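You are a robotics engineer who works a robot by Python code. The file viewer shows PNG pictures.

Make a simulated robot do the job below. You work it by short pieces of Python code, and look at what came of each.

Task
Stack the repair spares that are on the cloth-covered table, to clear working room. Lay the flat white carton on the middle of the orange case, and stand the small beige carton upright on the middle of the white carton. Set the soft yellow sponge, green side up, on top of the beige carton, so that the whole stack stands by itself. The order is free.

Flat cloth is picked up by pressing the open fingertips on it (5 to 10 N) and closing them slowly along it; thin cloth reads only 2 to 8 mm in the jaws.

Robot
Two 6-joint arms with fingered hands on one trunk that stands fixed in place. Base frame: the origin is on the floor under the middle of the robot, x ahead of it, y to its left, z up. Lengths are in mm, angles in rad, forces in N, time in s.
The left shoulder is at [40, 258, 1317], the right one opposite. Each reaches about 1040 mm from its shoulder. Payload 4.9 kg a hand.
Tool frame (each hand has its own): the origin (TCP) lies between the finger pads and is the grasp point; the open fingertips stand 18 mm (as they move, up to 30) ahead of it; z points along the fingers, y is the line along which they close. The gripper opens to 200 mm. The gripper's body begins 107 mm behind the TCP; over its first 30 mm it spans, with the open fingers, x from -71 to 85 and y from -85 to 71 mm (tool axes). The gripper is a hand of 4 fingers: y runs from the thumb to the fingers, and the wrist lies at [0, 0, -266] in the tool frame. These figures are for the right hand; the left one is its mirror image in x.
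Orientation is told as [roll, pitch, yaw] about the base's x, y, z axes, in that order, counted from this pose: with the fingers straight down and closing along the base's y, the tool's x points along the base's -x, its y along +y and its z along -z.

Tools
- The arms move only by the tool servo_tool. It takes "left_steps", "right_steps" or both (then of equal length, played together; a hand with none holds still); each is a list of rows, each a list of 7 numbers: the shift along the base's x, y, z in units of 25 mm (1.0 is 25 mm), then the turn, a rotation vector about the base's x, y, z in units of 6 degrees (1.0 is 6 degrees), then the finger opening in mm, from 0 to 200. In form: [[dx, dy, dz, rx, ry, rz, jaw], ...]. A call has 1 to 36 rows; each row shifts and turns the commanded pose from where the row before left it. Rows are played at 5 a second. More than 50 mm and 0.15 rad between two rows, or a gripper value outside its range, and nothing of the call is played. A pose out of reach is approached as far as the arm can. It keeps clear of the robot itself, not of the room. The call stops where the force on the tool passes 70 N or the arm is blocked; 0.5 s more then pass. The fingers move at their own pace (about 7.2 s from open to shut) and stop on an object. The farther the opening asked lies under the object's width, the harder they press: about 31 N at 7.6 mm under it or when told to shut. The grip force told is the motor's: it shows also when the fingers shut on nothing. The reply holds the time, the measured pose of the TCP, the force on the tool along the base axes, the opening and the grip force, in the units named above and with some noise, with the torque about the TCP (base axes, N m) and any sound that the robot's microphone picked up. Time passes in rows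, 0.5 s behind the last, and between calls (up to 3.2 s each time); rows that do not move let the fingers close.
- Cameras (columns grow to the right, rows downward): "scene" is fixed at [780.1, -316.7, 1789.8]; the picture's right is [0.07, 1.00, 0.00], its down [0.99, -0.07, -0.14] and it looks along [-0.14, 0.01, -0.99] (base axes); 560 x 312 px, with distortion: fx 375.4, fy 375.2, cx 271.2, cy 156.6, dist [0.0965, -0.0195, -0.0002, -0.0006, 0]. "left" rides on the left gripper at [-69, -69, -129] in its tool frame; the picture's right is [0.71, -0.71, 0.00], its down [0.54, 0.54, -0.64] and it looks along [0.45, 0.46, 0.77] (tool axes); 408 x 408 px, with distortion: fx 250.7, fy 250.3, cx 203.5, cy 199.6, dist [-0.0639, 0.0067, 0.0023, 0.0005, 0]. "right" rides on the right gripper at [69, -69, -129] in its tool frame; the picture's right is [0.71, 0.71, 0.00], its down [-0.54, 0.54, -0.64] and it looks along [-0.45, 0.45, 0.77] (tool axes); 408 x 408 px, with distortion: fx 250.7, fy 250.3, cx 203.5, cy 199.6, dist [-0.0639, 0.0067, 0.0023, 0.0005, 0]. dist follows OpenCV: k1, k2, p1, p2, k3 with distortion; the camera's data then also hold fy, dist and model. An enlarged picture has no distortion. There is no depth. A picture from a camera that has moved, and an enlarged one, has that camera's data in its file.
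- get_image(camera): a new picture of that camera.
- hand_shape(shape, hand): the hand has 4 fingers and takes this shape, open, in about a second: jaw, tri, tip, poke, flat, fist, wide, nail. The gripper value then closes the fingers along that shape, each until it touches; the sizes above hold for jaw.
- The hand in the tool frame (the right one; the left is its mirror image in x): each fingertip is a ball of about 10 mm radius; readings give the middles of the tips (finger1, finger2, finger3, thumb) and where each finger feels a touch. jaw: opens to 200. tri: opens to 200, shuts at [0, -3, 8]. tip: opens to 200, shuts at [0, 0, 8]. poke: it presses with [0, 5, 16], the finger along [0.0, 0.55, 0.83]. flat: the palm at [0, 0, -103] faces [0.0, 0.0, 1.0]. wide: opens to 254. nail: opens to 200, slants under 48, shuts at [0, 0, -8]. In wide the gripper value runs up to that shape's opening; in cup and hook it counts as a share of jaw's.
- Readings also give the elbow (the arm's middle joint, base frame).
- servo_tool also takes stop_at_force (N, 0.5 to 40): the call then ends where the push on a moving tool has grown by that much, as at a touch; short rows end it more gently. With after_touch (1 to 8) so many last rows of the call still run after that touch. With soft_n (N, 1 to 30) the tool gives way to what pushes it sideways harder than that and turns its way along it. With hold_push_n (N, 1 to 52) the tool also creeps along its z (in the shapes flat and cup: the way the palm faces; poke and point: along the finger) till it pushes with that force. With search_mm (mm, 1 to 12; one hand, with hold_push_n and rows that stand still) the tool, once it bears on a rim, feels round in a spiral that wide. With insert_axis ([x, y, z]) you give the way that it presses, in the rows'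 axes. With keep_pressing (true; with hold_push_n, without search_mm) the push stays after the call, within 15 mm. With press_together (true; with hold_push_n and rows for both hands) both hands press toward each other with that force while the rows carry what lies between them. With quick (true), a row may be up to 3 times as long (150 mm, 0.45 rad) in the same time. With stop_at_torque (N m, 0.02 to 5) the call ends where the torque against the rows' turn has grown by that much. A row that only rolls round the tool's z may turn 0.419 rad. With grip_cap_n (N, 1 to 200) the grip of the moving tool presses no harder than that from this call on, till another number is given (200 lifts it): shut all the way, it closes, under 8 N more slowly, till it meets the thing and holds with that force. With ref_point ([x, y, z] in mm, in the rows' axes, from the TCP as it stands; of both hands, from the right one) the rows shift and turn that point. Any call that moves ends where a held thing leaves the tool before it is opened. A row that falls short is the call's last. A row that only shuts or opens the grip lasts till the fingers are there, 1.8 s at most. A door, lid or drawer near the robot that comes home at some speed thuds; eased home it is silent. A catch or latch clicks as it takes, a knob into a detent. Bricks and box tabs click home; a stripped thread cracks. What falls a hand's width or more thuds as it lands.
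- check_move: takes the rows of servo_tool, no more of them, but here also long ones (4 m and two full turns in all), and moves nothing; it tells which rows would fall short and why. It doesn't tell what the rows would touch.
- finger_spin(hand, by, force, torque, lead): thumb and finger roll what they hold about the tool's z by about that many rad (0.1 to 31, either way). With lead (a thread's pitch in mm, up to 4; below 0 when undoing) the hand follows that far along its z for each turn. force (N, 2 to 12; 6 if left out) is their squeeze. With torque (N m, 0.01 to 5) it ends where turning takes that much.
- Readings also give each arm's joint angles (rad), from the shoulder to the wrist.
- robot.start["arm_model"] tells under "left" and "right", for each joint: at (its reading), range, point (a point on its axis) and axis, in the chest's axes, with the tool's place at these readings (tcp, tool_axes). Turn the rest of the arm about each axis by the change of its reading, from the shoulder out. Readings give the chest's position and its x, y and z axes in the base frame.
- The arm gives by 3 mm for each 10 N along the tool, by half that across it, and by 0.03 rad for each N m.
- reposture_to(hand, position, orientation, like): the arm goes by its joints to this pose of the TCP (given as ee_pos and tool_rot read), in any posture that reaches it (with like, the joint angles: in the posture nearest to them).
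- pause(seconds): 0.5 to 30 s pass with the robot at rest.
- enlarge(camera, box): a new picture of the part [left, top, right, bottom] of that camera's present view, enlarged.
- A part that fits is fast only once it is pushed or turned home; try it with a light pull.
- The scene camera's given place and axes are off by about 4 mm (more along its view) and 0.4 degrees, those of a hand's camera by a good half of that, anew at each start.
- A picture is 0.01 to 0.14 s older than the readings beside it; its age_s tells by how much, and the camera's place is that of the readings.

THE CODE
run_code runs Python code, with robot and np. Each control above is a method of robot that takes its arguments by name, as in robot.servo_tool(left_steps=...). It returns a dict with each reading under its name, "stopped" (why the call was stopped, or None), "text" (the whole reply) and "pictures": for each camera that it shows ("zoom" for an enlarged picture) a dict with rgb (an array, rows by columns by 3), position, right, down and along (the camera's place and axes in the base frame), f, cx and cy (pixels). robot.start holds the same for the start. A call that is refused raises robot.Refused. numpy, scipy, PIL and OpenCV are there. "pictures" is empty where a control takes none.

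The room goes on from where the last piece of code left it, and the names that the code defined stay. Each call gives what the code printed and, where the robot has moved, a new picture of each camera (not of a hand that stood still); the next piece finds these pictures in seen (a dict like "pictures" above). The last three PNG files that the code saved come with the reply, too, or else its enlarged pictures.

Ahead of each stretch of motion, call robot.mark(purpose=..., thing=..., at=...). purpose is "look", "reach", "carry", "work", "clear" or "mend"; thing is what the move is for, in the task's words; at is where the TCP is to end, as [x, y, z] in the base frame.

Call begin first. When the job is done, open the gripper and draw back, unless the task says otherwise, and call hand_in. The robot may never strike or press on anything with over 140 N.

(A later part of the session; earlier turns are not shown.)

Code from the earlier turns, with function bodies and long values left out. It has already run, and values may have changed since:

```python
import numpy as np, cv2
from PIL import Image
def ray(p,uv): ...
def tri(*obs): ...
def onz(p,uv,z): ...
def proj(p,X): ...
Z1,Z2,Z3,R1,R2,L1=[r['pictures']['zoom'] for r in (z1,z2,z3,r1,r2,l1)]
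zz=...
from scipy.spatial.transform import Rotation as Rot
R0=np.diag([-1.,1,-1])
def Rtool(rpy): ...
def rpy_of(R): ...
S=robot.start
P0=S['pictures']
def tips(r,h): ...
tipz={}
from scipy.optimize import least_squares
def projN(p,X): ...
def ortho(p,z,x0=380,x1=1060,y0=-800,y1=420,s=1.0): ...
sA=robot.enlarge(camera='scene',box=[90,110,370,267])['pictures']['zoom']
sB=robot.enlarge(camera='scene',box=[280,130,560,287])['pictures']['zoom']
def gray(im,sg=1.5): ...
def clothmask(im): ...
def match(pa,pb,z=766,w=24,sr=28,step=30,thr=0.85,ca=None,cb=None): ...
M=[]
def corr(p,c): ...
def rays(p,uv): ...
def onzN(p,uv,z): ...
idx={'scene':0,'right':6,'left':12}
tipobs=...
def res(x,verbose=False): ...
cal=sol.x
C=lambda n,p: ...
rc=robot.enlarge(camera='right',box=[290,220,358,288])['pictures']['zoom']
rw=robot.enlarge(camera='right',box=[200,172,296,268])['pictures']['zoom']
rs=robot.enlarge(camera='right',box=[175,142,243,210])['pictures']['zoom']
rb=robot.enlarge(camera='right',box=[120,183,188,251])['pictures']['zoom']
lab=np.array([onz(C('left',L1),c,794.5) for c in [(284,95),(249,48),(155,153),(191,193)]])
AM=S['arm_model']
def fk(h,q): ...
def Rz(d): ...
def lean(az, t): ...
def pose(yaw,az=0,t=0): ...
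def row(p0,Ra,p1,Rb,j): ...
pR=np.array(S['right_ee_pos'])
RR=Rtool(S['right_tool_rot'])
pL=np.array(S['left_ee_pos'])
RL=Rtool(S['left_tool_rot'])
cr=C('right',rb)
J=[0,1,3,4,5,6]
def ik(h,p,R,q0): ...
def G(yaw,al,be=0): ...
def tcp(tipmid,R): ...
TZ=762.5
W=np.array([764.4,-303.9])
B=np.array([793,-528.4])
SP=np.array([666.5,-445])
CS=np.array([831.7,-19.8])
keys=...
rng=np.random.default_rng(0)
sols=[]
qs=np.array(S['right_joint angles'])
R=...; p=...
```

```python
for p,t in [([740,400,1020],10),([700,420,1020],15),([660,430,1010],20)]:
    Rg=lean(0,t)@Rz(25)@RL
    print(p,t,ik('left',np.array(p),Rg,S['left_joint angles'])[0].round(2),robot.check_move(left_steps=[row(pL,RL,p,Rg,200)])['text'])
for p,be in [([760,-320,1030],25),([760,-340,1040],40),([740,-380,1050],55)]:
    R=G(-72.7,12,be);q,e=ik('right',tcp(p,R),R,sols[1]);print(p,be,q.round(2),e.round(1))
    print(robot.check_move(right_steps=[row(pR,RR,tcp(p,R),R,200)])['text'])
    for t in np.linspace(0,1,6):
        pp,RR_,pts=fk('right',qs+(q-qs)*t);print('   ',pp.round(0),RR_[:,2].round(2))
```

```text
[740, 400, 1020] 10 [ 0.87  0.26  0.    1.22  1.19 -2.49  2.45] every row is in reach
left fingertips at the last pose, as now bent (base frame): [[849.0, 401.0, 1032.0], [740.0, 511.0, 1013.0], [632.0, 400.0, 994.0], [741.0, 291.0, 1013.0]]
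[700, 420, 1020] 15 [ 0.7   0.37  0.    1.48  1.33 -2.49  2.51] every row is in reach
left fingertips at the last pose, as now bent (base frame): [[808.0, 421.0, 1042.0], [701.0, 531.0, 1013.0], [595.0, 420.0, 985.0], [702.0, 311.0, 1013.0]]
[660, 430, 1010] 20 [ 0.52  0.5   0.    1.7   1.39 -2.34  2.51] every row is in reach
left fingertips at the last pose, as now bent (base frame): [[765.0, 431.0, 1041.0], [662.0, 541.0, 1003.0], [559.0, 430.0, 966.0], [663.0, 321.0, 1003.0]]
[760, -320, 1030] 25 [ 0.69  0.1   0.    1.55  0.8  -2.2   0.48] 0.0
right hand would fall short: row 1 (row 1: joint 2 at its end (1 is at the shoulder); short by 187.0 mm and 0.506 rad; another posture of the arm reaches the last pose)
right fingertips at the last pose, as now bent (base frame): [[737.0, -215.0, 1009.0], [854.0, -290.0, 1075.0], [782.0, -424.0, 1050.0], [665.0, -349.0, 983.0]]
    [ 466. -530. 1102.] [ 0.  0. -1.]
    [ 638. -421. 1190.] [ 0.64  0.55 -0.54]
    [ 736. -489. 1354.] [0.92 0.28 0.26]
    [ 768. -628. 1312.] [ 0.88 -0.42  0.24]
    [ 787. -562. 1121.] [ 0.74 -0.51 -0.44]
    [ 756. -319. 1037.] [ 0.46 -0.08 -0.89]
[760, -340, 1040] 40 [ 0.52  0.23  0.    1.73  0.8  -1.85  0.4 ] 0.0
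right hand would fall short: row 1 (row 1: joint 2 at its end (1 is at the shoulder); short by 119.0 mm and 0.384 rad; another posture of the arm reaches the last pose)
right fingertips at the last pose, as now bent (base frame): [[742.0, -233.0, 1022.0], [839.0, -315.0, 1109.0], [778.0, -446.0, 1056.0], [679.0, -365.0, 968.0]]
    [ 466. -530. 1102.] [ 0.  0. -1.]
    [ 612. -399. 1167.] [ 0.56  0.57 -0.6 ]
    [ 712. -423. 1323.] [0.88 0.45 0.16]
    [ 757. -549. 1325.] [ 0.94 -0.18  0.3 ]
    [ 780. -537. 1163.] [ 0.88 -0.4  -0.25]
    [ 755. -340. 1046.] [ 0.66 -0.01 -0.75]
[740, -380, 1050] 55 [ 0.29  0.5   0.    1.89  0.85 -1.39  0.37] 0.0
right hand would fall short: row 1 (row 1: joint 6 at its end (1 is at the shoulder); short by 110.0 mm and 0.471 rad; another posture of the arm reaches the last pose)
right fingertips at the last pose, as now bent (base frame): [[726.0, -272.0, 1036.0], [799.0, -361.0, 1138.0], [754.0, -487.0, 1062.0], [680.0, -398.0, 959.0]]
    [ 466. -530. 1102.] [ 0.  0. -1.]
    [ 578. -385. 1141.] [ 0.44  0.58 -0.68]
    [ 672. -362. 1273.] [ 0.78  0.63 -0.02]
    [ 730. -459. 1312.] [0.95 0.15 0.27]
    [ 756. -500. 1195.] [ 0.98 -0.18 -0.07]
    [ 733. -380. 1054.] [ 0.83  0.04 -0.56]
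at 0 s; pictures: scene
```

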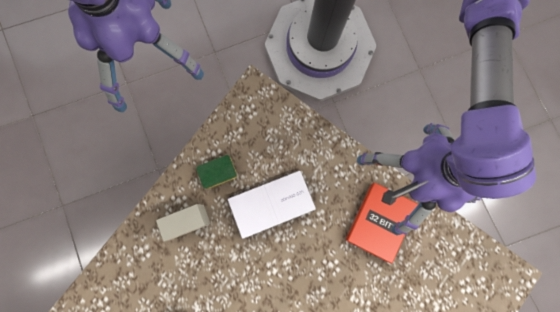

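```python
from scipy.interpolate import PchipInterpolator
last=S
def cur(h='right'): return np.array(last[h+'_ee_pos'],float),Rtool(last[h+'_tool_rot'])
def plan(wps,jaw,h='right',v=36,w=0.11,start=None,nmin=3,jaw0=None):
    p0,Ra=start or cur(h)
    Ps=np.array([p0]+[np.array(p,float) for p,_ in wps]);Rs=[Ra]+[R for _,R in wps]
    rv=np.array([Rot.from_matrix(R@Ra.T).as_rotvec() for R in Rs])
    d=np.maximum(np.linalg.norm(np.diff(Ps,axis=0),axis=1)/v,np.linalg.norm(np.diff(rv,axis=0),axis=1)/w)+1e-6
    s=np.r_[0,np.cumsum(d)];n=min(36,max(nmin,int(np.ceil(s[-1]*1.34))))
    tt=(np.arange(n)+.5)/n;vel=np.minimum(1,np.minimum(tt,1-tt)/0.25);u=np.r_[0,np.cumsum(vel)]/vel.sum()*s[-1]
    PP=PchipInterpolator(s,Ps)(u);RRs=Rot.from_rotvec(PchipInterpolator(s,rv)(u)).as_matrix()
    js=np.linspace(jaw if jaw0 is None else jaw0,jaw,n+1)[1:]
    return [[float(a) for a in row(PP[i],RRs[i],PP[i+1],RRs[i+1],js[i])] for i in range(n)]
def show(r,h='right'):
    print('t',r['time'],'stopped',r['stopped'])
    print('\n'.join(l for l in r['text'].split('\n') if not l.startswith(('left_' if h=='right' else 'right_','chest','time'))))
def go(rows,h='right',check=True,**kw):
    global last
    if check:
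        t=robot.check_move(**{h+'_steps':rows})['text']
        if not t.startswith('every row'): print(t);raise RuntimeError('short')
    last=robot.servo_tool(**{h+'_steps':rows},**kw);show(last,h);return last
robot.mark(purpose='clear',thing='left hand away from the orange case',at=[720,400,1020])
go(plan([([720,400,1020],lean(0,15)@Rz(25)@RL)],200,'left',v=42),'left')
```

```text
t 3.3 stopped None
left_ee_pos: [720.7, 399.9, 1019.4]
left_tool_rot: [0.002, -0.258, -0.001]
left_wrist_force: [0.7, 0.2, -0.1]
left_ft_torque: [0.01, 0.04, -0.04]
left_grip_width: 199.7
left_gripper_force: 0.0
left_shape: jaw
left_fingertips: [[-109.8, -0.6, 8.1], [-0.2, 109.3, 8.1], [109.6, -0.2, 7.9], [-0.2, -109.7, 8.3]]
left_joint angles: [0.75, 0.307, 0.0, 1.41, 1.239, -2.459, 2.471]
left_elbow: [304.1, 372.4, 1079.0]
left joints allow a turn about the tool's z of: [5.411, -0.524]
at 3 s; pictures: scene, left
```

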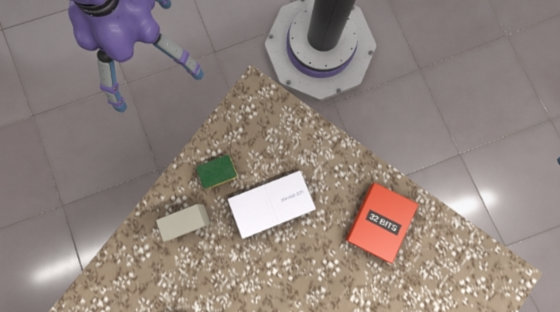

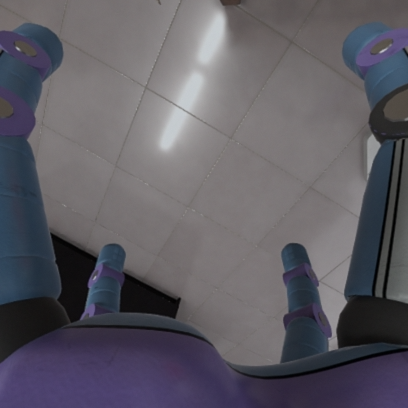

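```python
R=G(-72.7,12,25);p=tcp([760,-320,1030],R);q,e=ik('right',p,R,sols[1])
robot.mark(purpose='reach',thing='flat white carton',at=[float(a) for a in p.round()])
try:
    last=robot.reposture_to(hand='right',position=[float(a) for a in p],orientation=[float(a) for a in rpy_of(R)],like=[float(a) for a in q]);show(last)
except robot.Refused as ex: print('refused',ex)
```

```text
t 10.9 stopped None
right_ee_pos: [756.5, -318.8, 1037.4]
right_tool_rot: [0.446, -0.185, -1.356]
right_wrist_force: [0.2, -0.7, 0.1]
right_ft_torque: [0.01, 0.01, 0.01]
right_grip_width: 200.3
right_gripper_force: 0.1
right_shape: jaw
right_fingertips: [[111.0, -0.2, 8.0], [0.3, 108.2, 8.1], [-109.2, 0.2, 7.7], [0.3, -109.9, 8.4]]
right_joint angles: [0.695, 0.101, 0.0, 1.543, 0.805, -2.199, 0.485]
right_elbow: [302.0, -295.1, 1055.2]
at 11 s; pictures: scene, right
```

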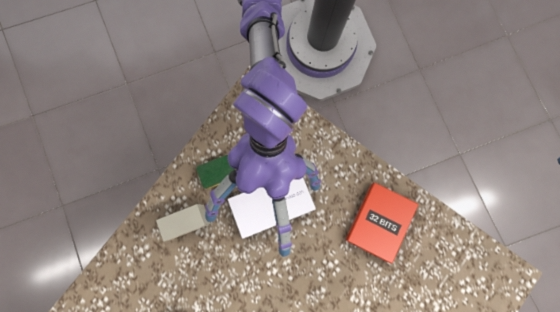

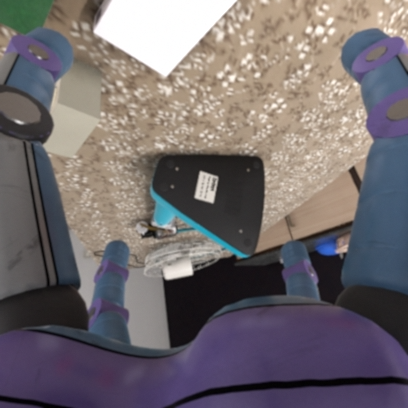

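```python
v1=seen['right'];rd1=last
last=robot.hand_shape(shape='tip',hand='right');show(last)
print([onz(C('right',v1),c,TZ) for c in [(160,155),(262,157)]])
print(onz(C('right',v1),(165,76),795))
```

```text
t 11.8 stopped None
right_ee_pos: [756.3, -318.7, 1037.4]
right_tool_rot: [0.446, -0.188, -1.356]
right_wrist_force: [-0.3, -0.7, -0.4]
right_ft_torque: [-0.01, -0.02, -0.01]
right_grip_width: 200.3
right_gripper_force: 0.1
right_shape: tip
right_fingertips: [[142.6, -0.2, -10.3], [0.3, 108.2, 8.1], [-143.1, -0.3, -10.1], [0.3, -109.9, 8.4]]
right_joint angles: [0.693, 0.101, 0.0, 1.545, 0.803, -2.197, 0.483]
right_elbow: [300.5, -296.1, 1051.2]
[array([1035.4, -534.3,  762.5]), array([1226.6, -335.7,  762.5])]
[ 842.1 -384.3  795. ]
at 12 s; pictures: scene
```

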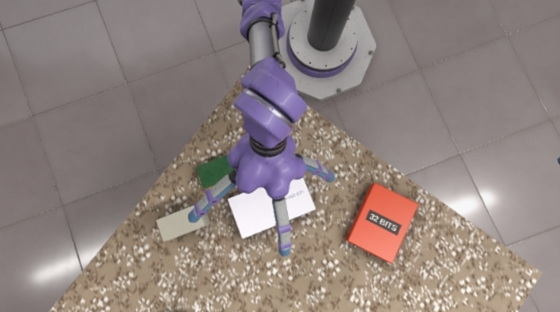

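```python
views={'r0':0,'l0':1}
MM=[(na,{'right':'r0','left':'l0'}.get(na),pa,ua,nb,{'right':'r0','left':'l0'}.get(nb),pb,ub) for na,pa,ua,nb,pb,ub in M]
sC=P0['scene']
def addview(name,p,refs=(sA,sB,sC)):
    views[name]=len(views)
    for s in refs:
        m=match(p,s,z=cal[18],step=24,w=20,sr=14,ca=C('right',p),cb=C('scene',s));print(name,len(m))
        if m: MM.append(('right',name,p,np.array([a for a,b in m]),'scene',None,s,np.array([b for a,b in m])))
def CV(x,n,v,p):
    c=x[idx[n]:idx[n]+6].copy()
    if v: c+=x[19+6*views[v]:25+6*views[v]]
    return corr(p,c)
def res2(x,verbose=False):
    out=[]
    for na,va,pa,ua,nb,vb,pb,ub in MM:
        e=(onzN(CV(x,na,va,pa),ua,x[18])-onzN(CV(x,nb,vb,pb),ub,x[18]))[:,:2]
        if verbose: print(va,nb,e.mean(0).round(2),e.std(0).round(2))
        out.append(e.ravel()/0.6)
    for (h,i),uv in tipobs: out.append((projN(CV(x,'scene',None,tipz[h,i]),tips(S,h)[i])-uv)/6)
    out+= [x[0:3]/[4,4,6],x[3:6]/0.007,x[6:9]/2.5,x[9:12]/0.004,x[12:15]/2.5,x[15:18]/0.004,(x[19:].reshape(-1,6)/[.5,.5,.5,.0015,.0015,.0015]).ravel()]
    return np.concatenate(out)
def refit():
    global cal
    x0=np.r_[cal,np.zeros(19+6*len(views)-len(cal))]
    s=least_squares(res2,x0,loss='soft_l1',f_scale=2,x_scale=[1,1,1,.002,.002,.002]*3+[1]+[1,1,1,.002,.002,.002]*len(views));cal=s.x
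    res2(cal,True);np.set_printoptions(suppress=True);print(cal[:19].round(4),'sd z',np.sqrt(np.linalg.inv(s.jac.T@s.jac)[18,18]).round(2))
    cs=lambda p:CV(cal,'scene',None,p);cr=lambda p:CV(cal,'right','r0',p);cl=lambda p:CV(cal,'left','l0',p)
    o={}
    o['beige']=np.array([tri((cs(Z1),a),(cr(rb),np.array(b)/1.5-408))[0] for a,b in zip([(157,225),(271,182),(291,244),(178,286)],[(685,958),(1121,975),(1124,1126),(715,1109)])])
    o['white']=np.array([tri((cs(Z2),a),(cr(rw),np.array(b)/1.5-[408,0]))[0] for a,b in zip([(159.5,140),(367,58.5),(410.5,168),(202,251.5)],[(660,231),(1204,254),(1132,445),(646,426)])])
    o['sponge']=np.array([tri((cs(Z1),a),(cr(R1),b))[0] for a,b in [((264,73),(228,66)),((360,39),(367,73)),((383,104),(357,151)),((289,139),(227,146))]])
    for k,v in o.items():
        d=v[1]-v[0]+v[2]-v[3];print(k,v.mean(0).round(1),'long',(np.linalg.norm(d)/2).round(1),'short',(np.linalg.norm(v[2]-v[1]+v[3]-v[0])/2).round(1),'yaw',(np.degrees(np.arctan2(d[1],d[0]))-180).round(1))
    zc=np.mean([tri((cs(zz[2]),a),(cl(L1),b))[0][2] for a,b in [((226,108),(284,95)),((209,145),(249,48))]])
    print('case',np.mean([onz(cl(L1),c,zc) for c in [(284,95),(249,48),(155,153),(191,193)]],0))
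    return o
addview('r1',v1);ob=refit()
```

```text
r1 27
r1 23
r1 133
r0 scene [-0.05 -0.01] [0.24 0.33]
r0 scene [0.05 0.03] [0.27 0.18]
l0 scene [0.01 0.01] [0.16 0.09]
l0 right [-0.05 -0.03] [0.31 0.2 ]
r1 scene [-0.44 -0.32] [0.29 0.13]
r1 scene [-0.36 -0.28] [0.25 0.1 ]
r1 scene [0.16 0.11] [0.34 0.2 ]
[  3.2329   1.2143   0.3892   0.0008   0.0081   0.0024  -3.4449   2.8488
  -1.0893  -0.0031   0.0008  -0.0025   0.7858   0.3432   0.5098   0.0007
   0.003    0.0037 764.2877] sd z 2.95
beige [ 792.8 -526.5  860.9] long 102.1 short 55.2 yaw -73.7
white [ 764.  -302.8  796.8] long 205.5 short 108.2 yaw -72.8
sponge [ 666.6 -443.8  794.1] long 93.6 short 66.0 yaw -73.8
case [830.4 -19.6 796.2]
at 12 s; pictures: none, as the robot has not moved
```

```python
TZ=764;W=np.array([763.5,-303]);Rw=G(-72.8,10.5)
robot.mark(purpose='reach',thing='flat white carton',at=[float(a) for a in tcp([*W,TZ+22],Rw).round()])
go(plan([(tcp([763,-303,915],G(-72.8,11,6)),G(-72.8,11,6)),(tcp([*W,828],Rw),Rw)],136,v=26,w=0.06))
print(tips(last,'right').round(1))
```

```text
t 14.7 stopped None
right_ee_pos: [764.7, -302.8, 834.8]
right_tool_rot: [0.0, -0.186, -1.273]
right_wrist_force: [-0.4, 0.3, 0.1]
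right_ft_torque: [-0.02, 0.0, 0.0]
right_grip_width: 135.8
right_gripper_force: 0.0
right_shape: tip
right_fingertips: [[145.9, 0.5, -12.5], [0.3, 76.4, 8.6], [-145.3, 0.7, -12.9], [0.0, -77.5, 7.9]]
right_joint angles: [0.885, -0.002, 0.0, 0.742, 0.44, -1.913, 0.316]
right_elbow: [350.5, -258.7, 1105.9]
right joints allow a turn about the tool's z of: [2.618, -3.316]
[[ 722.4 -163.4  820.1]
 [ 838.1 -281.6  826.3]
 [ 806.6 -436.8  874.3]
 [ 691.  -326.9  827. ]]
at 15 s; pictures: scene, right
```

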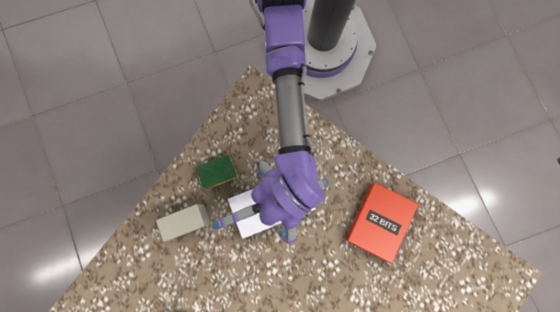

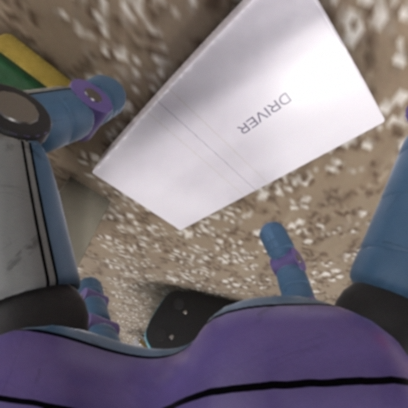

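```python
v2=seen['right'];addview('r2',v2,refs=(sA,sB));ob=refit()
c2=CV(cal,'right','r2',v2)
for z in (793,795,797,799):
    c=np.array([onz(c2,u,z) for u in [(92.5,172),(181,230.5),(384.5,121)]]);print(z,c.tolist(),np.linalg.norm(np.diff(c,axis=0),axis=1).round(1),(c[0]+c[2])/2)
print([proj(c2,t).round(0) for t in tips(last,'right')])
```

```text
r2 22
r2 12
r0 scene [-0.04 -0.01] [0.24 0.33]
r0 scene [0.05 0.03] [0.27 0.18]
l0 scene [0.01 0.01] [0.16 0.09]
l0 right [-0.05 -0.04] [0.31 0.2 ]
r1 scene [-0.44 -0.32] [0.29 0.13]
r1 scene [-0.36 -0.28] [0.25 0.1 ]
r1 scene [0.16 0.11] [0.34 0.2 ]
r2 scene [-0.02 -0.03] [0.23 0.12]
r2 scene [-0.    0.05] [0.19 0.06]
[  3.3828   1.1119  -0.0833   0.001    0.0081   0.0025  -3.382    2.4108
  -1.4496  -0.0038   0.0014  -0.0025   0.769    0.3581   1.186    0.0006
   0.003    0.0039 763.1961] sd z 1.67
beige [ 792.7 -526.7  860. ] long 102.2 short 55.3 yaw -73.7
white [ 763.8 -302.7  795.8] long 205.8 short 108.4 yaw -72.8
sponge [ 666.2 -443.9  793.1] long 93.7 short 66.1 yaw -73.7
case [830.275 -19.05  795.175]
793 [[743.9, -420.2, 793.0], [850.9, -388.2, 793.0], [787.3, -189.0, 793.0]] [111.7 209.1] [ 765.6 -304.6  793. ]
795 [[742.9, -417.9, 795.0], [848.6, -386.3, 795.0], [785.8, -189.6, 795.0]] [110.3 206.5] [ 764.35 -303.75  795.  ]
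797 [[742.0, -415.6, 797.0], [846.3, -384.4, 797.0], [784.3, -190.2, 797.0]] [108.9 203.9] [ 763.15 -302.9   797.  ]
799 [[741.0, -413.3, 799.0], [844.0, -382.5, 799.0], [782.8, -190.9, 799.0]] [107.5 201.1] [ 761.9 -302.1  799. ]
[array([471.,   3.]), array([273., 231.]), array([ 93., 286.]), array([111.,  98.])]
at 15 s; pictures: none, as the robot has not moved
```

```python
TZ=763.3;W=np.array([763.8,-302.8])
go(plan([(tcp([*W,785.5],Rw),Rw)],136,v=10),stop_at_force=5)
print(tips(last,'right').round(1))
if not last['stopped']:
    go([[0,0,0,0,0,0,96]]*4,grip_cap_n=22,check=False)
    print(tips(last,'right').round(1))
```

```text
t 17.1 stopped None
right_ee_pos: [760.9, -300.3, 793.9]
right_tool_rot: [0.0, -0.186, -1.273]
right_wrist_force: [0.3, -0.4, -0.4]
right_ft_torque: [0.01, -0.03, 0.02]
right_grip_width: 135.8
right_gripper_force: 0.1
right_shape: tip
right_fingertips: [[145.9, 0.5, -12.5], [0.3, 76.4, 8.6], [-145.3, 0.7, -12.9], [0.0, -77.5, 7.9]]
right_joint angles: [0.894, -0.005, 0.0, 0.625, 0.368, -1.768, 0.267]
right_elbow: [349.7, -254.2, 1109.9]
right joints allow a turn about the tool's z of: [2.618, -3.142]
[[ 718.6 -160.9  779.2]
 [ 834.3 -279.1  785.4]
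 [ 802.8 -434.3  833.4]
 [ 687.2 -324.4  786.1]]
t 18.8 stopped None
right_ee_pos: [760.9, -299.9, 793.6]
right_tool_rot: [0.0, -0.184, -1.273]
right_wrist_force: [0.4, 1.0, 0.5]
right_mean force: [0.15, 0.0, -0.05]
right_ft_torque: [0.11, 0.01, 0.0]
right_grip_width: 103.3
right_gripper_force: 21.7
right_shape: tip
right_fingertips: [[122.3, -0.4, 3.2], [-0.1, 60.6, 8.6], [-120.5, -0.2, 4.0], [0.0, -60.5, 6.9]]
right_touch: [[123.5, 0.0, 12.4], [-0.1, 55.5, 7.8], -, [-0.3, -53.8, 7.3]]
right_joint angles: [0.894, -0.005, 0.0, 0.625, 0.368, -1.768, 0.267]
right_elbow: [349.7, -254.2, 1109.9]
right joints allow a turn about the tool's z of: [2.618, -3.142]
[[ 725.4 -185.6  768.1]
 [ 819.3 -283.7  785.2]
 [ 795.7 -413.9  811.7]
 [ 703.4 -318.9  786.8]]
at 19 s; pictures: scene, right
```

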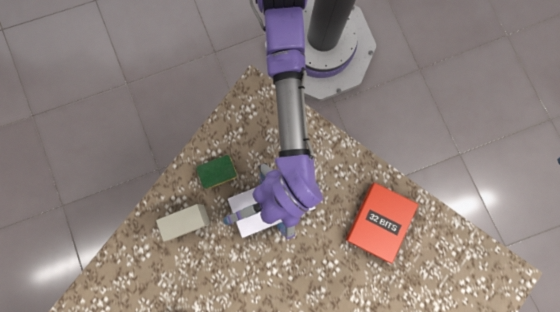

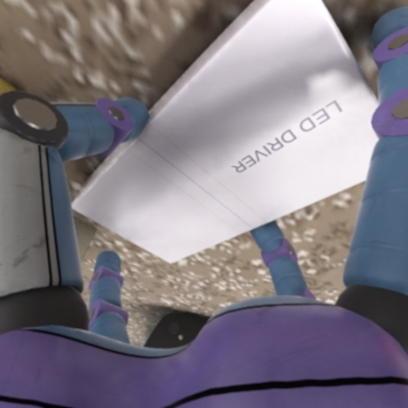

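```python
v3=seen['right'];rd3=last
g=robot.get_image(camera='right');print(g.keys());print(g['text'])
c3=C('right',v3)
for z in (793,795,797):
    c=np.array([onz(c3,u,z) for u in [(73,207),(170,263)]]);print(z,c.tolist(),np.linalg.norm(np.diff(c,axis=0),axis=1).round(1))
zs=robot.enlarge(camera='scene',box=[200,145,350,255])['pictures']['zoom']
```

```text
dict_keys(['stopped', 'text', 'taken', 'pictures'])
taken
793 [[745.0, -418.8, 793.0], [848.2, -389.0, 793.0]] [107.4]
795 [[743.7, -415.7, 795.0], [845.2, -386.4, 795.0]] [105.6]
797 [[742.4, -412.6, 797.0], [842.1, -383.8, 797.0]] [103.8]
at 19 s; pictures: 056_zoom.png
```

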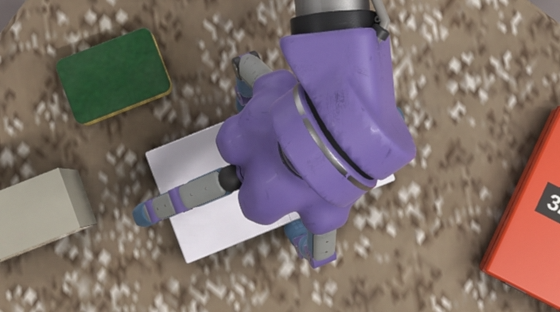

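```python
def toolcam(p,r):
    Rt=Rtool(r['right_tool_rot']);q=dict(p);q['position']=Rt.T@(p['position']-r['right_ee_pos'])
    for k in('right','down','along'): q[k]=Rt.T@p[k]
    return q
t3=toolcam(c3,rd3)
xs,zs_=np.meshgrid(np.arange(-170,170,1/3),np.arange(-110,40,1/3))
uv=projN(t3,np.stack([xs,xs*0,zs_],-1)).astype(np.float32)
im=cv2.remap(v3['rgb'],uv[...,0],uv[...,1],cv2.INTER_CUBIC)
px=lambda x,z:(int((x+170)*3),int((z+110)*3))
for x in range(-160,170,20): cv2.line(im,px(x,-110),px(x,-105),(255,255,0),1);cv2.putText(im,str(x),px(x-5,-99),0,0.4,(255,255,0))
for sg in(1,-1):
    cv2.circle(im,px(sg*121.5,3.5),30,(255,255,0),1)
    for th in (10.5,15,20):
        a=np.radians(th);cv2.circle(im,px(sg*(103*np.cos(a)-6.5*np.sin(a)),8-103*np.sin(a)-6.5*np.cos(a)),3,(255,0,0),-1)
Image.fromarray(im).save('f.png')
```

```text
at 19 s; pictures: f.png
```

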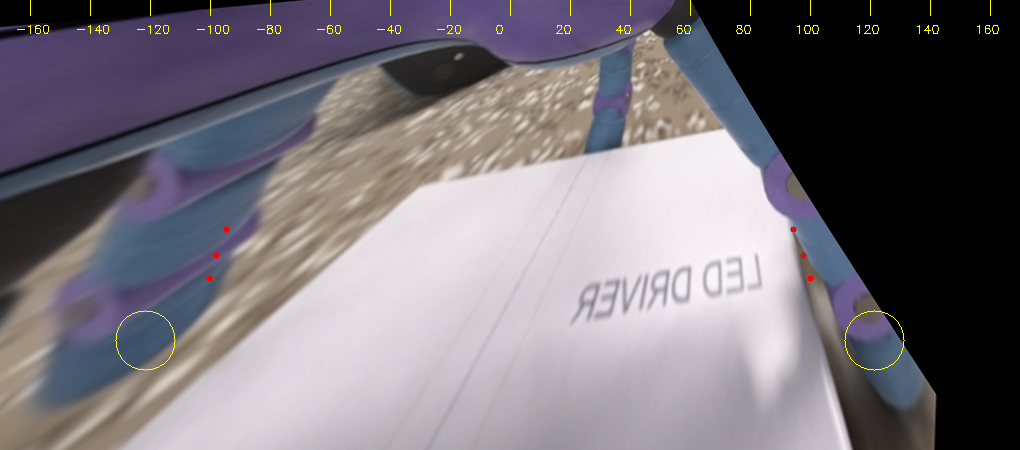

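```python
TZ=760;CS=np.array([830.8,-19.2])
robot.mark(purpose='carry',thing='flat white carton',at=[828,-20,826])
p,R=cur()
go(plan([(p+[0,6,55],R)],96,v=13)+[[0,0,0,0,0,0,96]]*2)
print(tips(last,'right').round(1))
```

```text
t 20.5 stopped None
right_ee_pos: [761.8, -294.5, 848.4]
right_tool_rot: [0.0, -0.184, -1.273]
right_wrist_force: [-0.7, 0.4, -1.8]
right_mean force: [-0.06, 0.01, -1.65]
right_ft_torque: [-0.03, 0.01, -0.01]
right_grip_width: 103.3
right_gripper_force: 22.2
right_shape: tip
right_fingertips: [[117.5, 0.1, 6.4], [-0.1, 60.6, 8.6], [-116.6, -0.1, 6.6], [0.0, -60.5, 6.9]]
right_touch: [-, [0.0, 54.8, 8.1], -, [0.1, -53.6, 6.3]]
right_joint angles: [0.88, -0.014, 0.0, 0.789, 0.463, -1.974, 0.347]
right_elbow: [348.3, -252.3, 1104.7]
right joints allow a turn about the tool's z of: [2.618, -3.316]
[[ 728.3 -185.2  820.6]
 [ 820.2 -278.3  840. ]
 [ 795.7 -405.3  863.2]
 [ 704.3 -313.5  841.6]]
at 21 s; pictures: scene, right
```

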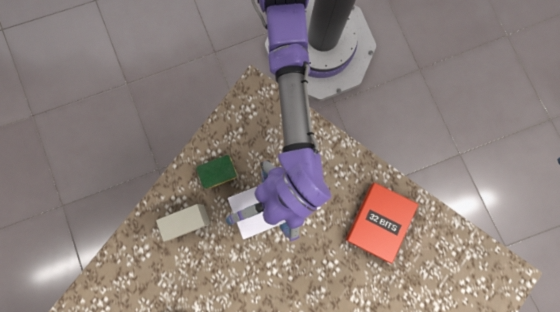

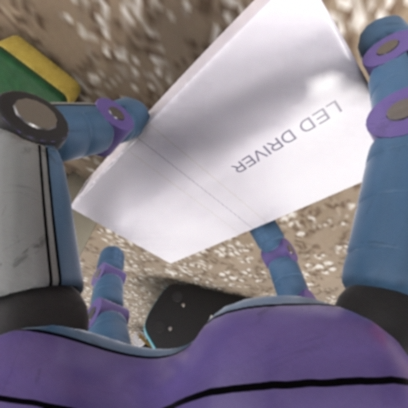

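```python
rd4=last;v4=seen['right']
for th in (18,19,19.5,20,20.5,21):
    Rp=G(19,th);wp=[(tcp([800,-160,866],G(-27,14)),G(-27,14)),(tcp([*CS,850],G(19,th-1)),G(19,th-1)),(tcp([*CS,818],Rp),Rp)]
    w=wp[-1][0]-266*Rp[:,2]
    print(th,np.linalg.norm(w-[40,-258,1317]).round(1),robot.check_move(right_steps=plan(wp,96,v=25,w=0.11))['text'])
```

```text
18 778.9 right hand would fall short: row 20 (row 20: joint 3 at its end (1 is at the shoulder); short by 8.0 mm and 0.0 rad; no clear posture reaches the last pose from here)
right fingertips at the last pose, as now bent (base frame): [[724.0, -57.0, 784.0], [810.0, 38.0, 818.0], [935.0, 17.0, 857.0], [850.0, -76.0, 820.0]]
19 775.0 every row is in reach
right fingertips at the last pose, as now bent (base frame): [[724.0, -57.0, 782.0], [810.0, 38.0, 818.0], [934.0, 16.0, 858.0], [850.0, -76.0, 820.0]]
19.5 773.1 every row is in reach
right fingertips at the last pose, as now bent (base frame): [[725.0, -56.0, 781.0], [810.0, 38.0, 818.0], [934.0, 16.0, 859.0], [850.0, -76.0, 820.0]]
20 771.2 every row is in reach
right fingertips at the last pose, as now bent (base frame): [[725.0, -56.0, 780.0], [811.0, 38.0, 818.0], [934.0, 16.0, 860.0], [850.0, -76.0, 820.0]]
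20.5 769.4 every row is in reach
right fingertips at the last pose, as now bent (base frame): [[725.0, -56.0, 779.0], [811.0, 38.0, 818.0], [933.0, 16.0, 861.0], [850.0, -76.0, 820.0]]
21 767.5 every row is in reach
right fingertips at the last pose, as now bent (base frame): [[726.0, -56.0, 778.0], [810.0, 38.0, 818.0], [933.0, 16.0, 862.0], [850.0, -76.0, 820.0]]
at 21 s; pictures: scene
```

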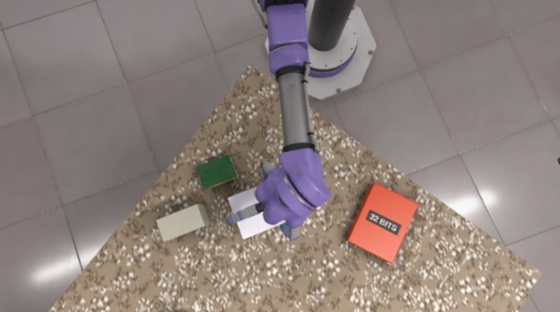

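```python
Rp=G(19,19.5)
go(plan([(tcp([800,-160,870],G(-27,14)),G(-27,14)),(tcp([*CS,850],Rp),Rp)],96,v=25,w=0.11)+[[0,0,0,0,0,0,96]]*2)
print(tips(last,'right').round(1))
zs=robot.enlarge(camera='scene',box=[325,160,440,285])['pictures']['zoom']
```

```text
t 25.0 stopped None
right_ee_pos: [827.9, -21.2, 856.8]
right_tool_rot: [-0.005, -0.336, 0.333]
right_wrist_force: [0.3, -0.1, -1.7]
right_mean force: [-0.22, 0.17, -1.67]
right_ft_torque: [-0.02, 0.02, 0.02]
right_grip_width: 103.4
right_gripper_force: 22.4
right_shape: tip
right_fingertips: [[115.1, 0.2, 6.4], [-0.1, 60.6, 8.6], [-116.2, 0.0, 5.9], [0.0, -60.5, 6.9]]
right_touch: [-, [0.0, 54.7, 7.8], -, [0.0, -54.4, 6.5]]
right_joint angles: [1.016, -0.286, 0.0, 0.496, 0.278, -1.412, -1.253]
right_elbow: [360.1, -155.5, 1156.8]
right joints allow a turn about the tool's z of: [4.189, -1.745]
[[727.1 -55.9 812.8]
 [811.   37.  848.4]
 [933.4  15.3 889.5]
 [849.7 -77.7 850.6]]
at 25 s; pictures: scene, right, 069_zoom.png
```

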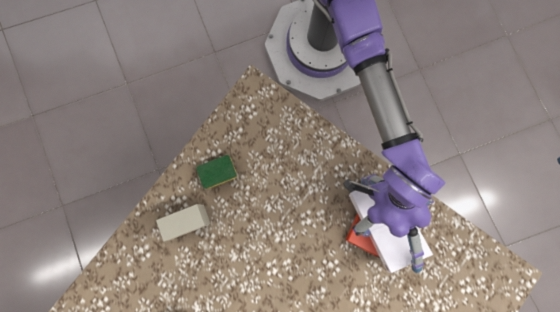

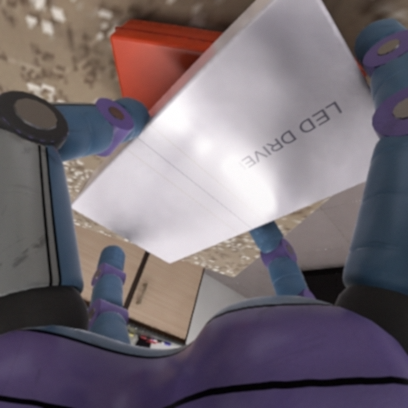

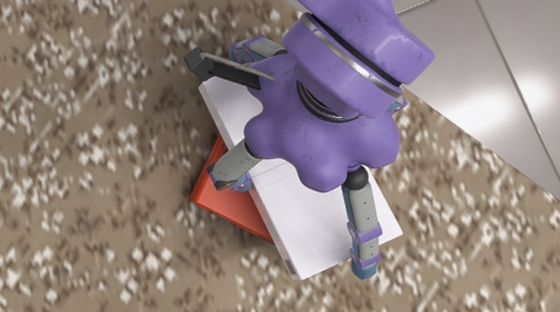

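```python
v5=seen['right'];print('case corner',onz(C('right',v5),(111,36),794))
u=np.array([np.cos(np.radians(19)),np.sin(np.radians(19))]);Rp=G(19,20.3)
rows=plan([(tcp([*(CS-4.5*u),832],G(19,19.8)),G(19,19.8)),(tcp([*CS,818],Rp),Rp)],96,v=4.5)
go(rows+[[0,0,0,0,0,0,96]]*2,stop_at_force=9)
print(tips(last,'right').round(1))
zs=robot.enlarge(camera='scene',box=[325,160,440,285])['pictures']['zoom']
```

```text
case corner [ 873.2 -111.4  794. ]
t 27.9 stopped None
right_ee_pos: [827.2, -21.3, 827.1]
right_tool_rot: [0.001, -0.357, 0.333]
right_wrist_force: [-1.5, -0.3, 1.4]
right_mean force: [-0.27, 0.12, 0.45]
right_ft_torque: [-0.09, 0.11, 0.02]
right_grip_width: 103.4
right_gripper_force: 21.6
right_shape: tip
right_fingertips: [[116.1, 0.7, 5.7], [-0.1, 60.6, 8.6], [-115.3, 0.6, 6.4], [0.0, -60.5, 6.9]]
right_touch: [[92.2, 0.4, -34.6], [0.4, 54.9, 7.6], -, [-0.2, -54.2, 7.0]]
right_joint angles: [1.026, -0.279, 0.0, 0.396, 0.244, -1.279, -1.297]
right_elbow: [366.4, -153.9, 1161.8]
right joints allow a turn about the tool's z of: [4.189, -1.571]
[[726.  -55.5 781.2]
 [810.3  37.  819.1]
 [931.2  15.3 861.4]
 [849.3 -77.7 820.6]]
at 28 s; pictures: scene, right, 073_zoom.png
```

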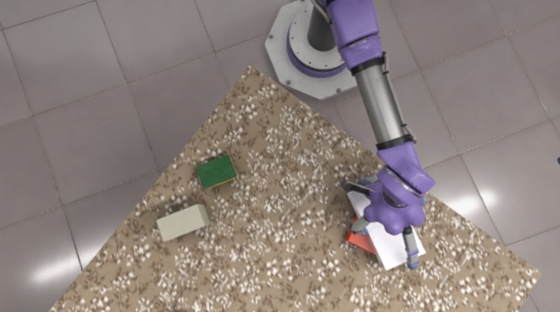

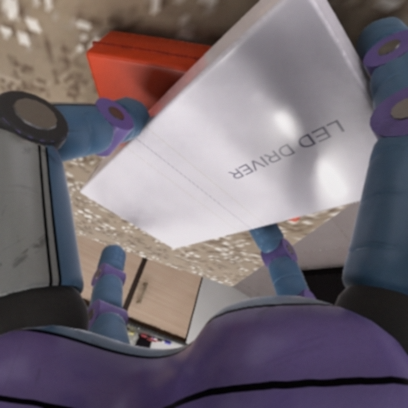

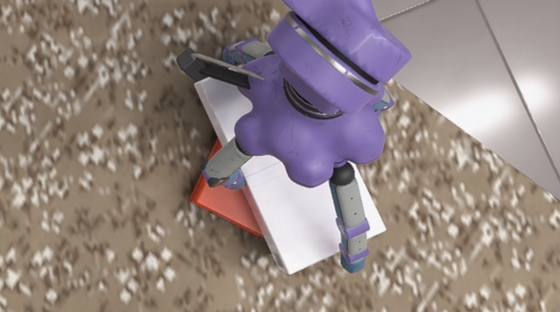

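```python
v6=seen['right'];print(tri((C('right',v6),(80,192)),(C('scene',zs),(289,275))),tri((C('right',v6),(172,248)),(C('scene',zs),(386,229))))
go([[0.01,0.003,-0.04,0,0,0,96]]*2,stop_at_force=5)
robot.mark(purpose='clear',thing='flat white carton',at=[815,-30,890])
go([[0,0,0,0,0,0,132]]*2,check=False)
print(tips(last,'right').round(1))
```

```text
(array([944.3, -35.3, 830.2]), [1.4, 1.4]) (array([908.4,  63.1, 832.1]), [0.8, 0.8])
t 28.6 stopped None
right_ee_pos: [827.3, -20.9, 826.6]
right_tool_rot: [0.0, -0.357, 0.335]
right_wrist_force: [-0.9, -1.2, 3.8]
right_ft_torque: [-0.16, 0.08, 0.05]
right_grip_width: 103.4
right_gripper_force: 22.1
right_shape: tip
right_fingertips: [[116.1, 0.7, 5.7], [-0.1, 60.6, 8.6], [-115.3, 0.6, 6.4], [0.0, -60.5, 6.9]]
right_touch: [[92.4, 0.6, -35.8], [-0.2, 55.0, 8.4], -, [-0.1, -53.3, 7.0]]
right_joint angles: [1.031, -0.279, 0.0, 0.387, 0.239, -1.272, -1.299]
right_elbow: [362.3, -156.5, 1163.2]
right joints allow a turn about the tool's z of: [4.189, -1.571]
t 31.1 stopped None
right_ee_pos: [826.7, -21.2, 826.9]
right_tool_rot: [0.002, -0.357, 0.335]
right_wrist_force: [-0.1, -0.3, 0.4]
right_mean force: [-0.07, -0.15, 0.19]
right_ft_torque: [0.02, 0.04, -0.02]
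right_grip_width: 131.6
right_gripper_force: 0.0
right_shape: tip
right_fingertips: [[145.1, 0.0, -13.0], [0.2, 76.5, 7.7], [-144.1, -0.1, -11.9], [-0.5, -76.0, 7.7]]
right_joint angles: [1.019, -0.279, 0.0, 0.41, 0.243, -1.286, -1.297]
right_elbow: [360.8, -154.7, 1159.9]
right joints allow a turn about the tool's z of: [4.189, -1.571]
[[694.  -67.4 788.4]
 [803.9  51.9 819.8]
 [950.3  21.7 888.4]
 [854.7 -91.9 819.7]]
at 31 s; pictures: scene, right
```

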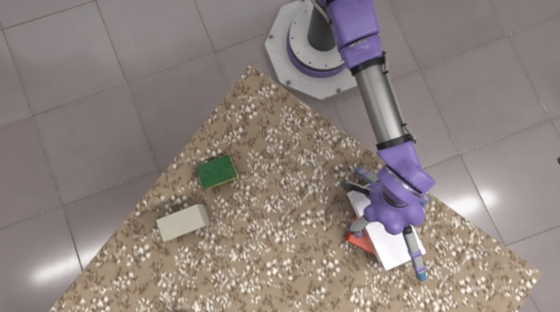

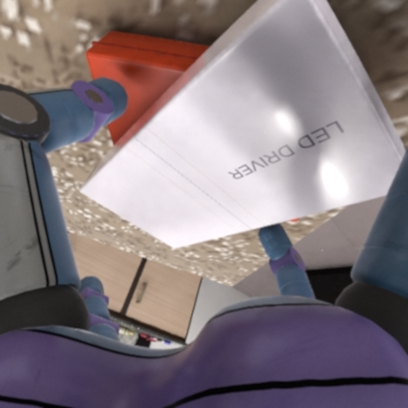

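```python
B=np.array([792.5,-526.5]);Rb=G(-73.7,18.5,6)
robot.mark(purpose='reach',thing='small beige carton',at=[float(a) for a in tcp([*B,836],Rb).round()])
rows=plan([(tcp([828,-21,872],G(19,20)),G(19,20)),(tcp([822,-70,912],G(10,19.5,1)),G(10,19.5,1)),(tcp([797,-460,918],G(-64,18.5,5)),G(-64,18.5,5)),(tcp([*B,890],Rb),Rb)],132,v=36,w=0.11)
for i,r in enumerate(rows): r[6]=132 if i<10 else 88
print(len(rows));go(rows);print(tips(last,'right').round(1))
zs=robot.enlarge(camera='scene',box=[325,160,440,285])['pictures']['zoom']
```

```text
23
t 36.1 stopped None
right_ee_pos: [792.1, -521.7, 896.4]
right_tool_rot: [0.11, -0.318, -1.319]
right_wrist_force: [0.4, 0.5, -0.2]
right_ft_torque: [0.0, 0.0, 0.03]
right_grip_width: 88.0
right_gripper_force: 0.0
right_shape: tip
right_fingertips: [[146.0, 0.4, -13.5], [-0.5, 53.0, 7.8], [-146.5, 1.0, -12.5], [0.7, -54.3, 8.6]]
right_joint angles: [0.974, 0.274, 0.0, 0.675, 0.442, -1.709, 0.045]
right_elbow: [353.7, -360.7, 1141.7]
right joints allow a turn about the tool's z of: [2.967, -2.967]
[[ 755.4 -383.6  863.5]
 [ 844.2 -509.4  894.7]
 [ 825.4 -652.8  954.1]
 [ 741.7 -538.7  882.4]]
at 36 s; pictures: scene, right, 081_zoom.png
```

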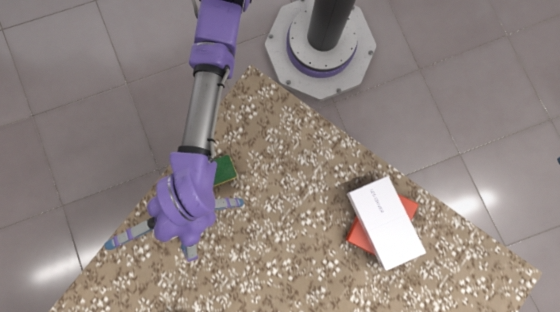

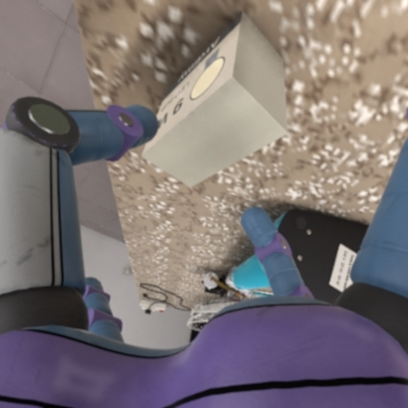

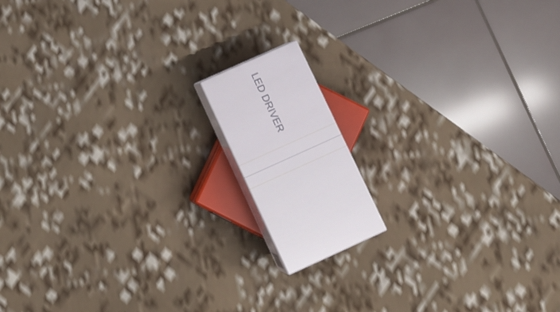

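```python
v7=seen['right'];addview('r7',v7,refs=(sA,));ob=refit()
c7=CV(cal,'right','r7',v7)
for z in (857,859,861):
    c=np.array([onz(c7,u_,z) for u_ in [(140,156),(232,77),(288,131),(191,187)]]);print(z,c.tolist(),np.linalg.norm(np.diff(c,axis=0),axis=1).round(1),c.mean(0))
cs=C('scene',zs);c=np.array([onz(cs,u_,828) for u_ in [(198,82),(297,40),(387,229),(289,275)]]);print(c,c.mean(0),np.linalg.norm(np.diff(c,axis=0),axis=1))
c=np.array([onz(cs,u_,795) for u_ in [(194,201),(369,109)]]);print(c,c.mean(0))
```

```text
r7 19
r0 scene [-0.04 -0.02] [0.24 0.33]
r0 scene [0.05 0.04] [0.27 0.18]
l0 scene [0.01 0.01] [0.16 0.09]
l0 right [-0.05 -0.05] [0.31 0.2 ]
r1 scene [-0.44 -0.34] [0.29 0.13]
r1 scene [-0.36 -0.27] [0.25 0.09]
r1 scene [0.16 0.11] [0.34 0.19]
r2 scene [-0.01 -0.03] [0.23 0.12]
r2 scene [0.01 0.03] [0.19 0.06]
r7 scene [1.63 1.05] [4.37 2.95]
[  2.9524   1.0889   0.6706   0.0007   0.0084   0.0031  -3.44     3.0284
  -1.0801  -0.0039   0.0014  -0.0015   0.6823   0.0411   0.8355   0.0006
   0.0026   0.0042 763.6846] sd z 1.61
beige [ 792.6 -526.7  860.4] long 102.0 short 55.2 yaw -73.7
white [ 763.9 -302.9  796.2] long 205.6 short 108.2 yaw -72.8
sponge [ 666.4 -443.9  793.6] long 93.6 short 66.0 yaw -73.8
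case [830.55  -19.525 795.6  ]
857 [[783.5, -589.8, 857.0], [752.6, -488.0, 857.0], [804.0, -470.4, 857.0], [837.5, -572.0, 857.0]] [106.4  54.3 107. ] [ 794.4  -530.05  857.  ]
859 [[782.0, -587.6, 859.0], [751.6, -487.3, 859.0], [802.2, -470.0, 859.0], [835.2, -570.1, 859.0]] [104.8  53.5 105.4] [ 792.75 -528.75  859.  ]
861 [[780.6, -585.5, 861.0], [750.6, -486.7, 861.0], [800.5, -469.6, 861.0], [833.0, -568.2, 861.0]] [103.3  52.7 103.8] [ 791.175 -527.5    861.   ]
[[ 750.2 -106.4  828. ]
 [ 715.3   -1.1  828. ]
 [ 908.8   65.8  828. ]
 [ 945.3  -36.6  828. ]] [829.9   -19.575 828.   ] [110.93286258 204.73851616 108.71067105]
[[ 870.2 -116.   795. ]
 [ 790.4   76.2  795. ]] [830.3 -19.9 795. ]
at 36 s; pictures: none, as the robot has not moved
```

```python
B=np.array([792.3,-527.3])
go(plan([(tcp([*B,834],Rb),Rb)],88,v=12));print(tips(last,'right').round(1))
if not last['stopped']:
    go([[0,0,0,0,0,0,47]]*4,grip_cap_n=12,check=False)
    print(tips(last,'right').round(1))
```

```text
t 38.0 stopped None
right_ee_pos: [793.0, -525.5, 841.9]
right_tool_rot: [0.111, -0.323, -1.326]
right_wrist_force: [-0.6, -0.3, 0.0]
right_ft_torque: [-0.05, -0.05, -0.02]
right_grip_width: 88.0
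right_gripper_force: 0.0
right_shape: tip
right_fingertips: [[146.0, 0.4, -13.5], [-0.5, 53.0, 7.8], [-146.5, 1.0, -12.5], [0.7, -54.3, 8.6]]
right_joint angles: [0.998, 0.264, 0.0, 0.492, 0.335, -1.499, -0.016]
right_elbow: [358.8, -356.3, 1149.0]
right joints allow a turn about the tool's z of: [2.967, -2.967]
[[ 757.3 -387.3  808.3]
 [ 845.2 -513.6  840.3]
 [ 825.3 -656.5  900.3]
 [ 742.5 -542.2  827.9]]
t 39.7 stopped None
right_ee_pos: [792.0, -524.9, 840.2]
right_tool_rot: [0.11, -0.323, -1.325]
right_wrist_force: [0.4, 0.8, 0.9]
right_mean force: [0.01, 0.09, -0.1]
right_ft_torque: [0.02, -0.03, 0.03]
right_grip_width: 54.2
right_gripper_force: 11.8
right_shape: tip
right_fingertips: [[122.1, 0.5, 2.9], [-0.2, 34.2, 7.0], [-122.9, 0.2, 3.9], [0.0, -34.8, 7.1]]
right_touch: [-, [-1.1, 28.5, 6.4], -, [0.2, -27.5, 8.1]]
right_joint angles: [0.998, 0.264, 0.0, 0.49, 0.333, -1.497, -0.016]
right_elbow: [362.1, -354.1, 1148.7]
right joints allow a turn about the tool's z of: [2.967, -2.967]
[[ 764.8 -413.3  798.8]
 [ 826.  -517.6  837.2]
 [ 821.3 -639.   875.6]
 [ 760.  -536.5  829.9]]
at 40 s; pictures: scene, right
```

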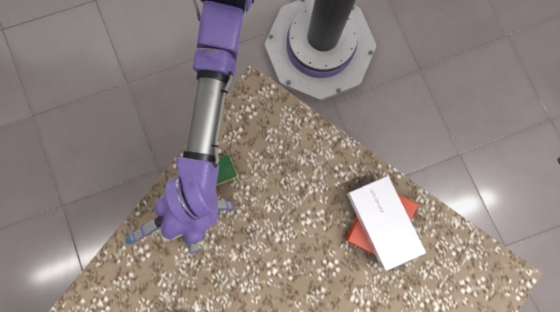

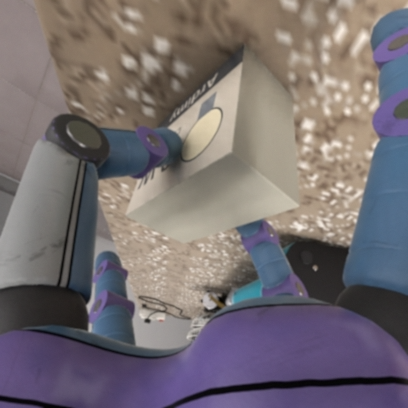

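```python
v8=seen['right'];rd8=last;p8,R8=cur();m8=p8+8*R8[:,2];print('pinch',m8)
c8=C('right',v8);c=np.array([onz(c8,u_,860) for u_ in [(126,214),(232,153),(299,205),(183,243)]]);print(c,c.mean(0))
WC=np.array([830.3,-19.6]);Rq=Rz(92.7)@R8
robot.mark(purpose='carry',thing='small beige carton',at=[float(a) for a in tcp([*WC,m8[2]+64.5],Rq).round()])
wp=[(tcp(m8+[0,2,45],R8),R8),(tcp([797,-450,m8[2]+100],Rz(12)@R8),Rz(12)@R8),(tcp([826,-75,m8[2]+106],Rz(85)@R8),Rz(85)@R8),(tcp([*WC,m8[2]+82],Rq),Rq)]
rows=plan(wp,47,v=32,w=0.11);print(len(rows),robot.check_move(right_steps=rows+[[0,0,-0.8,0,0,0,47]])['text'])
go(rows+[[0,0,0,0,0,0,47]]*2);print(tips(last,'right').round(1))
zs=robot.enlarge(camera='scene',box=[325,160,440,285])['pictures']['zoom']
```

```text
pinch [ 793.46598136 -527.13439736  832.65955127]
[[ 782.3 -584.7  860. ]
 [ 754.5 -488.3  860. ]
 [ 804.1 -472.   860. ]
 [ 835.4 -571.8  860. ]] [ 794.075 -529.2    860.   ]
24 every row is in reach
right fingertips at the last pose, as now bent (base frame): [[718.0, -54.0, 860.0], [819.0, 13.0, 900.0], [941.0, 13.0, 938.0], [841.0, -52.0, 893.0]]
t 45.0 stopped None
right_ee_pos: [828.6, -20.6, 924.4]
right_tool_rot: [0.113, -0.322, 0.29]
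right_wrist_force: [0.1, 0.4, -1.2]
right_mean force: [0.19, 0.25, -1.5]
right_ft_torque: [0.0, -0.01, -0.01]
right_grip_width: 53.7
right_gripper_force: 12.2
right_shape: tip
right_fingertips: [[115.2, -0.4, 7.2], [-0.3, 33.4, 7.3], [-123.8, 0.5, 4.2], [0.0, -34.8, 7.1]]
right_touch: [-, [-0.3, 27.3, 7.0], -, [0.3, -25.9, 6.6]]
right_joint angles: [1.044, -0.26, 0.0, 0.618, 0.499, -1.632, -1.185]
right_elbow: [369.1, -161.3, 1166.9]
right joints allow a turn about the tool's z of: [4.189, -1.745]
[[725.9 -50.8 881.1]
 [820.2  12.4 921.2]
 [942.1  14.3 959.7]
 [841.6 -52.  914. ]]
at 45 s; pictures: scene, right, 090_zoom.png
```

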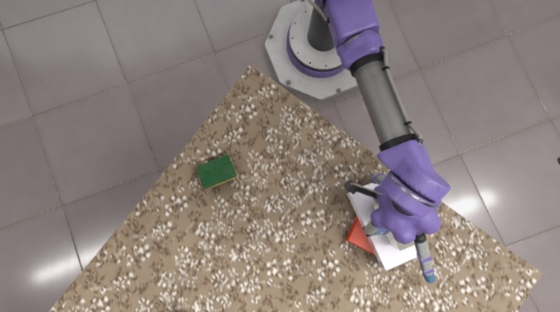

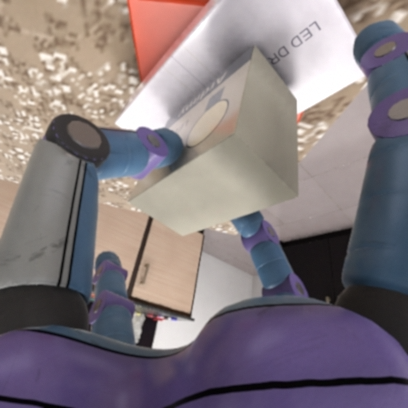

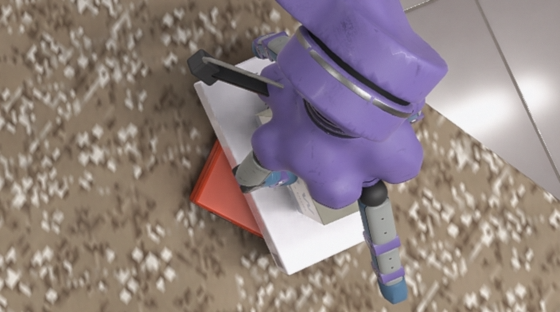

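```python
v9=seen['right'];rd9=last
def fitbox(cam,uvs,pts,c0,yaw):
    def f(x):
        Rm=Rot.from_rotvec(x[3:]).as_matrix()@Rz(yaw)
        return (projN(cam,x[:3]+pts@Rm.T)-uvs).ravel()
    s=least_squares(f,np.r_[c0,0,0,0],x_scale=[1,1,1,.01,.01,.01]);return s.x,np.abs(s.fun).max()
a,b,h=51.3,27.3,48.3
pts=np.array([[a,-b,h],[-a,-b,h],[-a,b,h],[a,b,h],[-a,-b,-h],[-a,b,-h]])
x8,e8=fitbox(C('right',v8),np.array([(126,214),(232,153),(299,205),(183,243),(245,46),(294,99)]),pts,[792,-527,812],-73.7)
x9,e9=fitbox(C('right',v9),np.array([(127,200),(232,143),(298,196),(182,236),(255,44),(297,98)]),pts,[830,-20,895],19)
print(x8[:3].round(1),np.degrees(Rz(73.7)@x8[3:]).round(1),e8);print(x9[:3].round(1),np.degrees(Rz(-19)@x9[3:]).round(1),e9)
zr=robot.enlarge(camera='right',box=[105,30,325,250])['pictures']['zoom']
im=cv2.resize(zr['rgb'],None,fx=2,fy=2,interpolation=cv2.INTER_CUBIC)
for X in x9[:3]+pts@(Rot.from_rotvec(x9[3:]).as_matrix()@Rz(19)).T:
    cv2.circle(im,tuple(int(round(2*k+.5)) for k in proj(C('right',zr),X)),3,(255,0,0),-1)
Image.fromarray(im).save('g.png')
```

```text
[ 795.4 -529.4  811. ] [0.2 0.2 0.4] 2.0514337231025763
[831.9 -12.9 886.6] [ 3.2  1.7 -0.7] 4.477675249596047
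at 45 s; pictures: g.png
```

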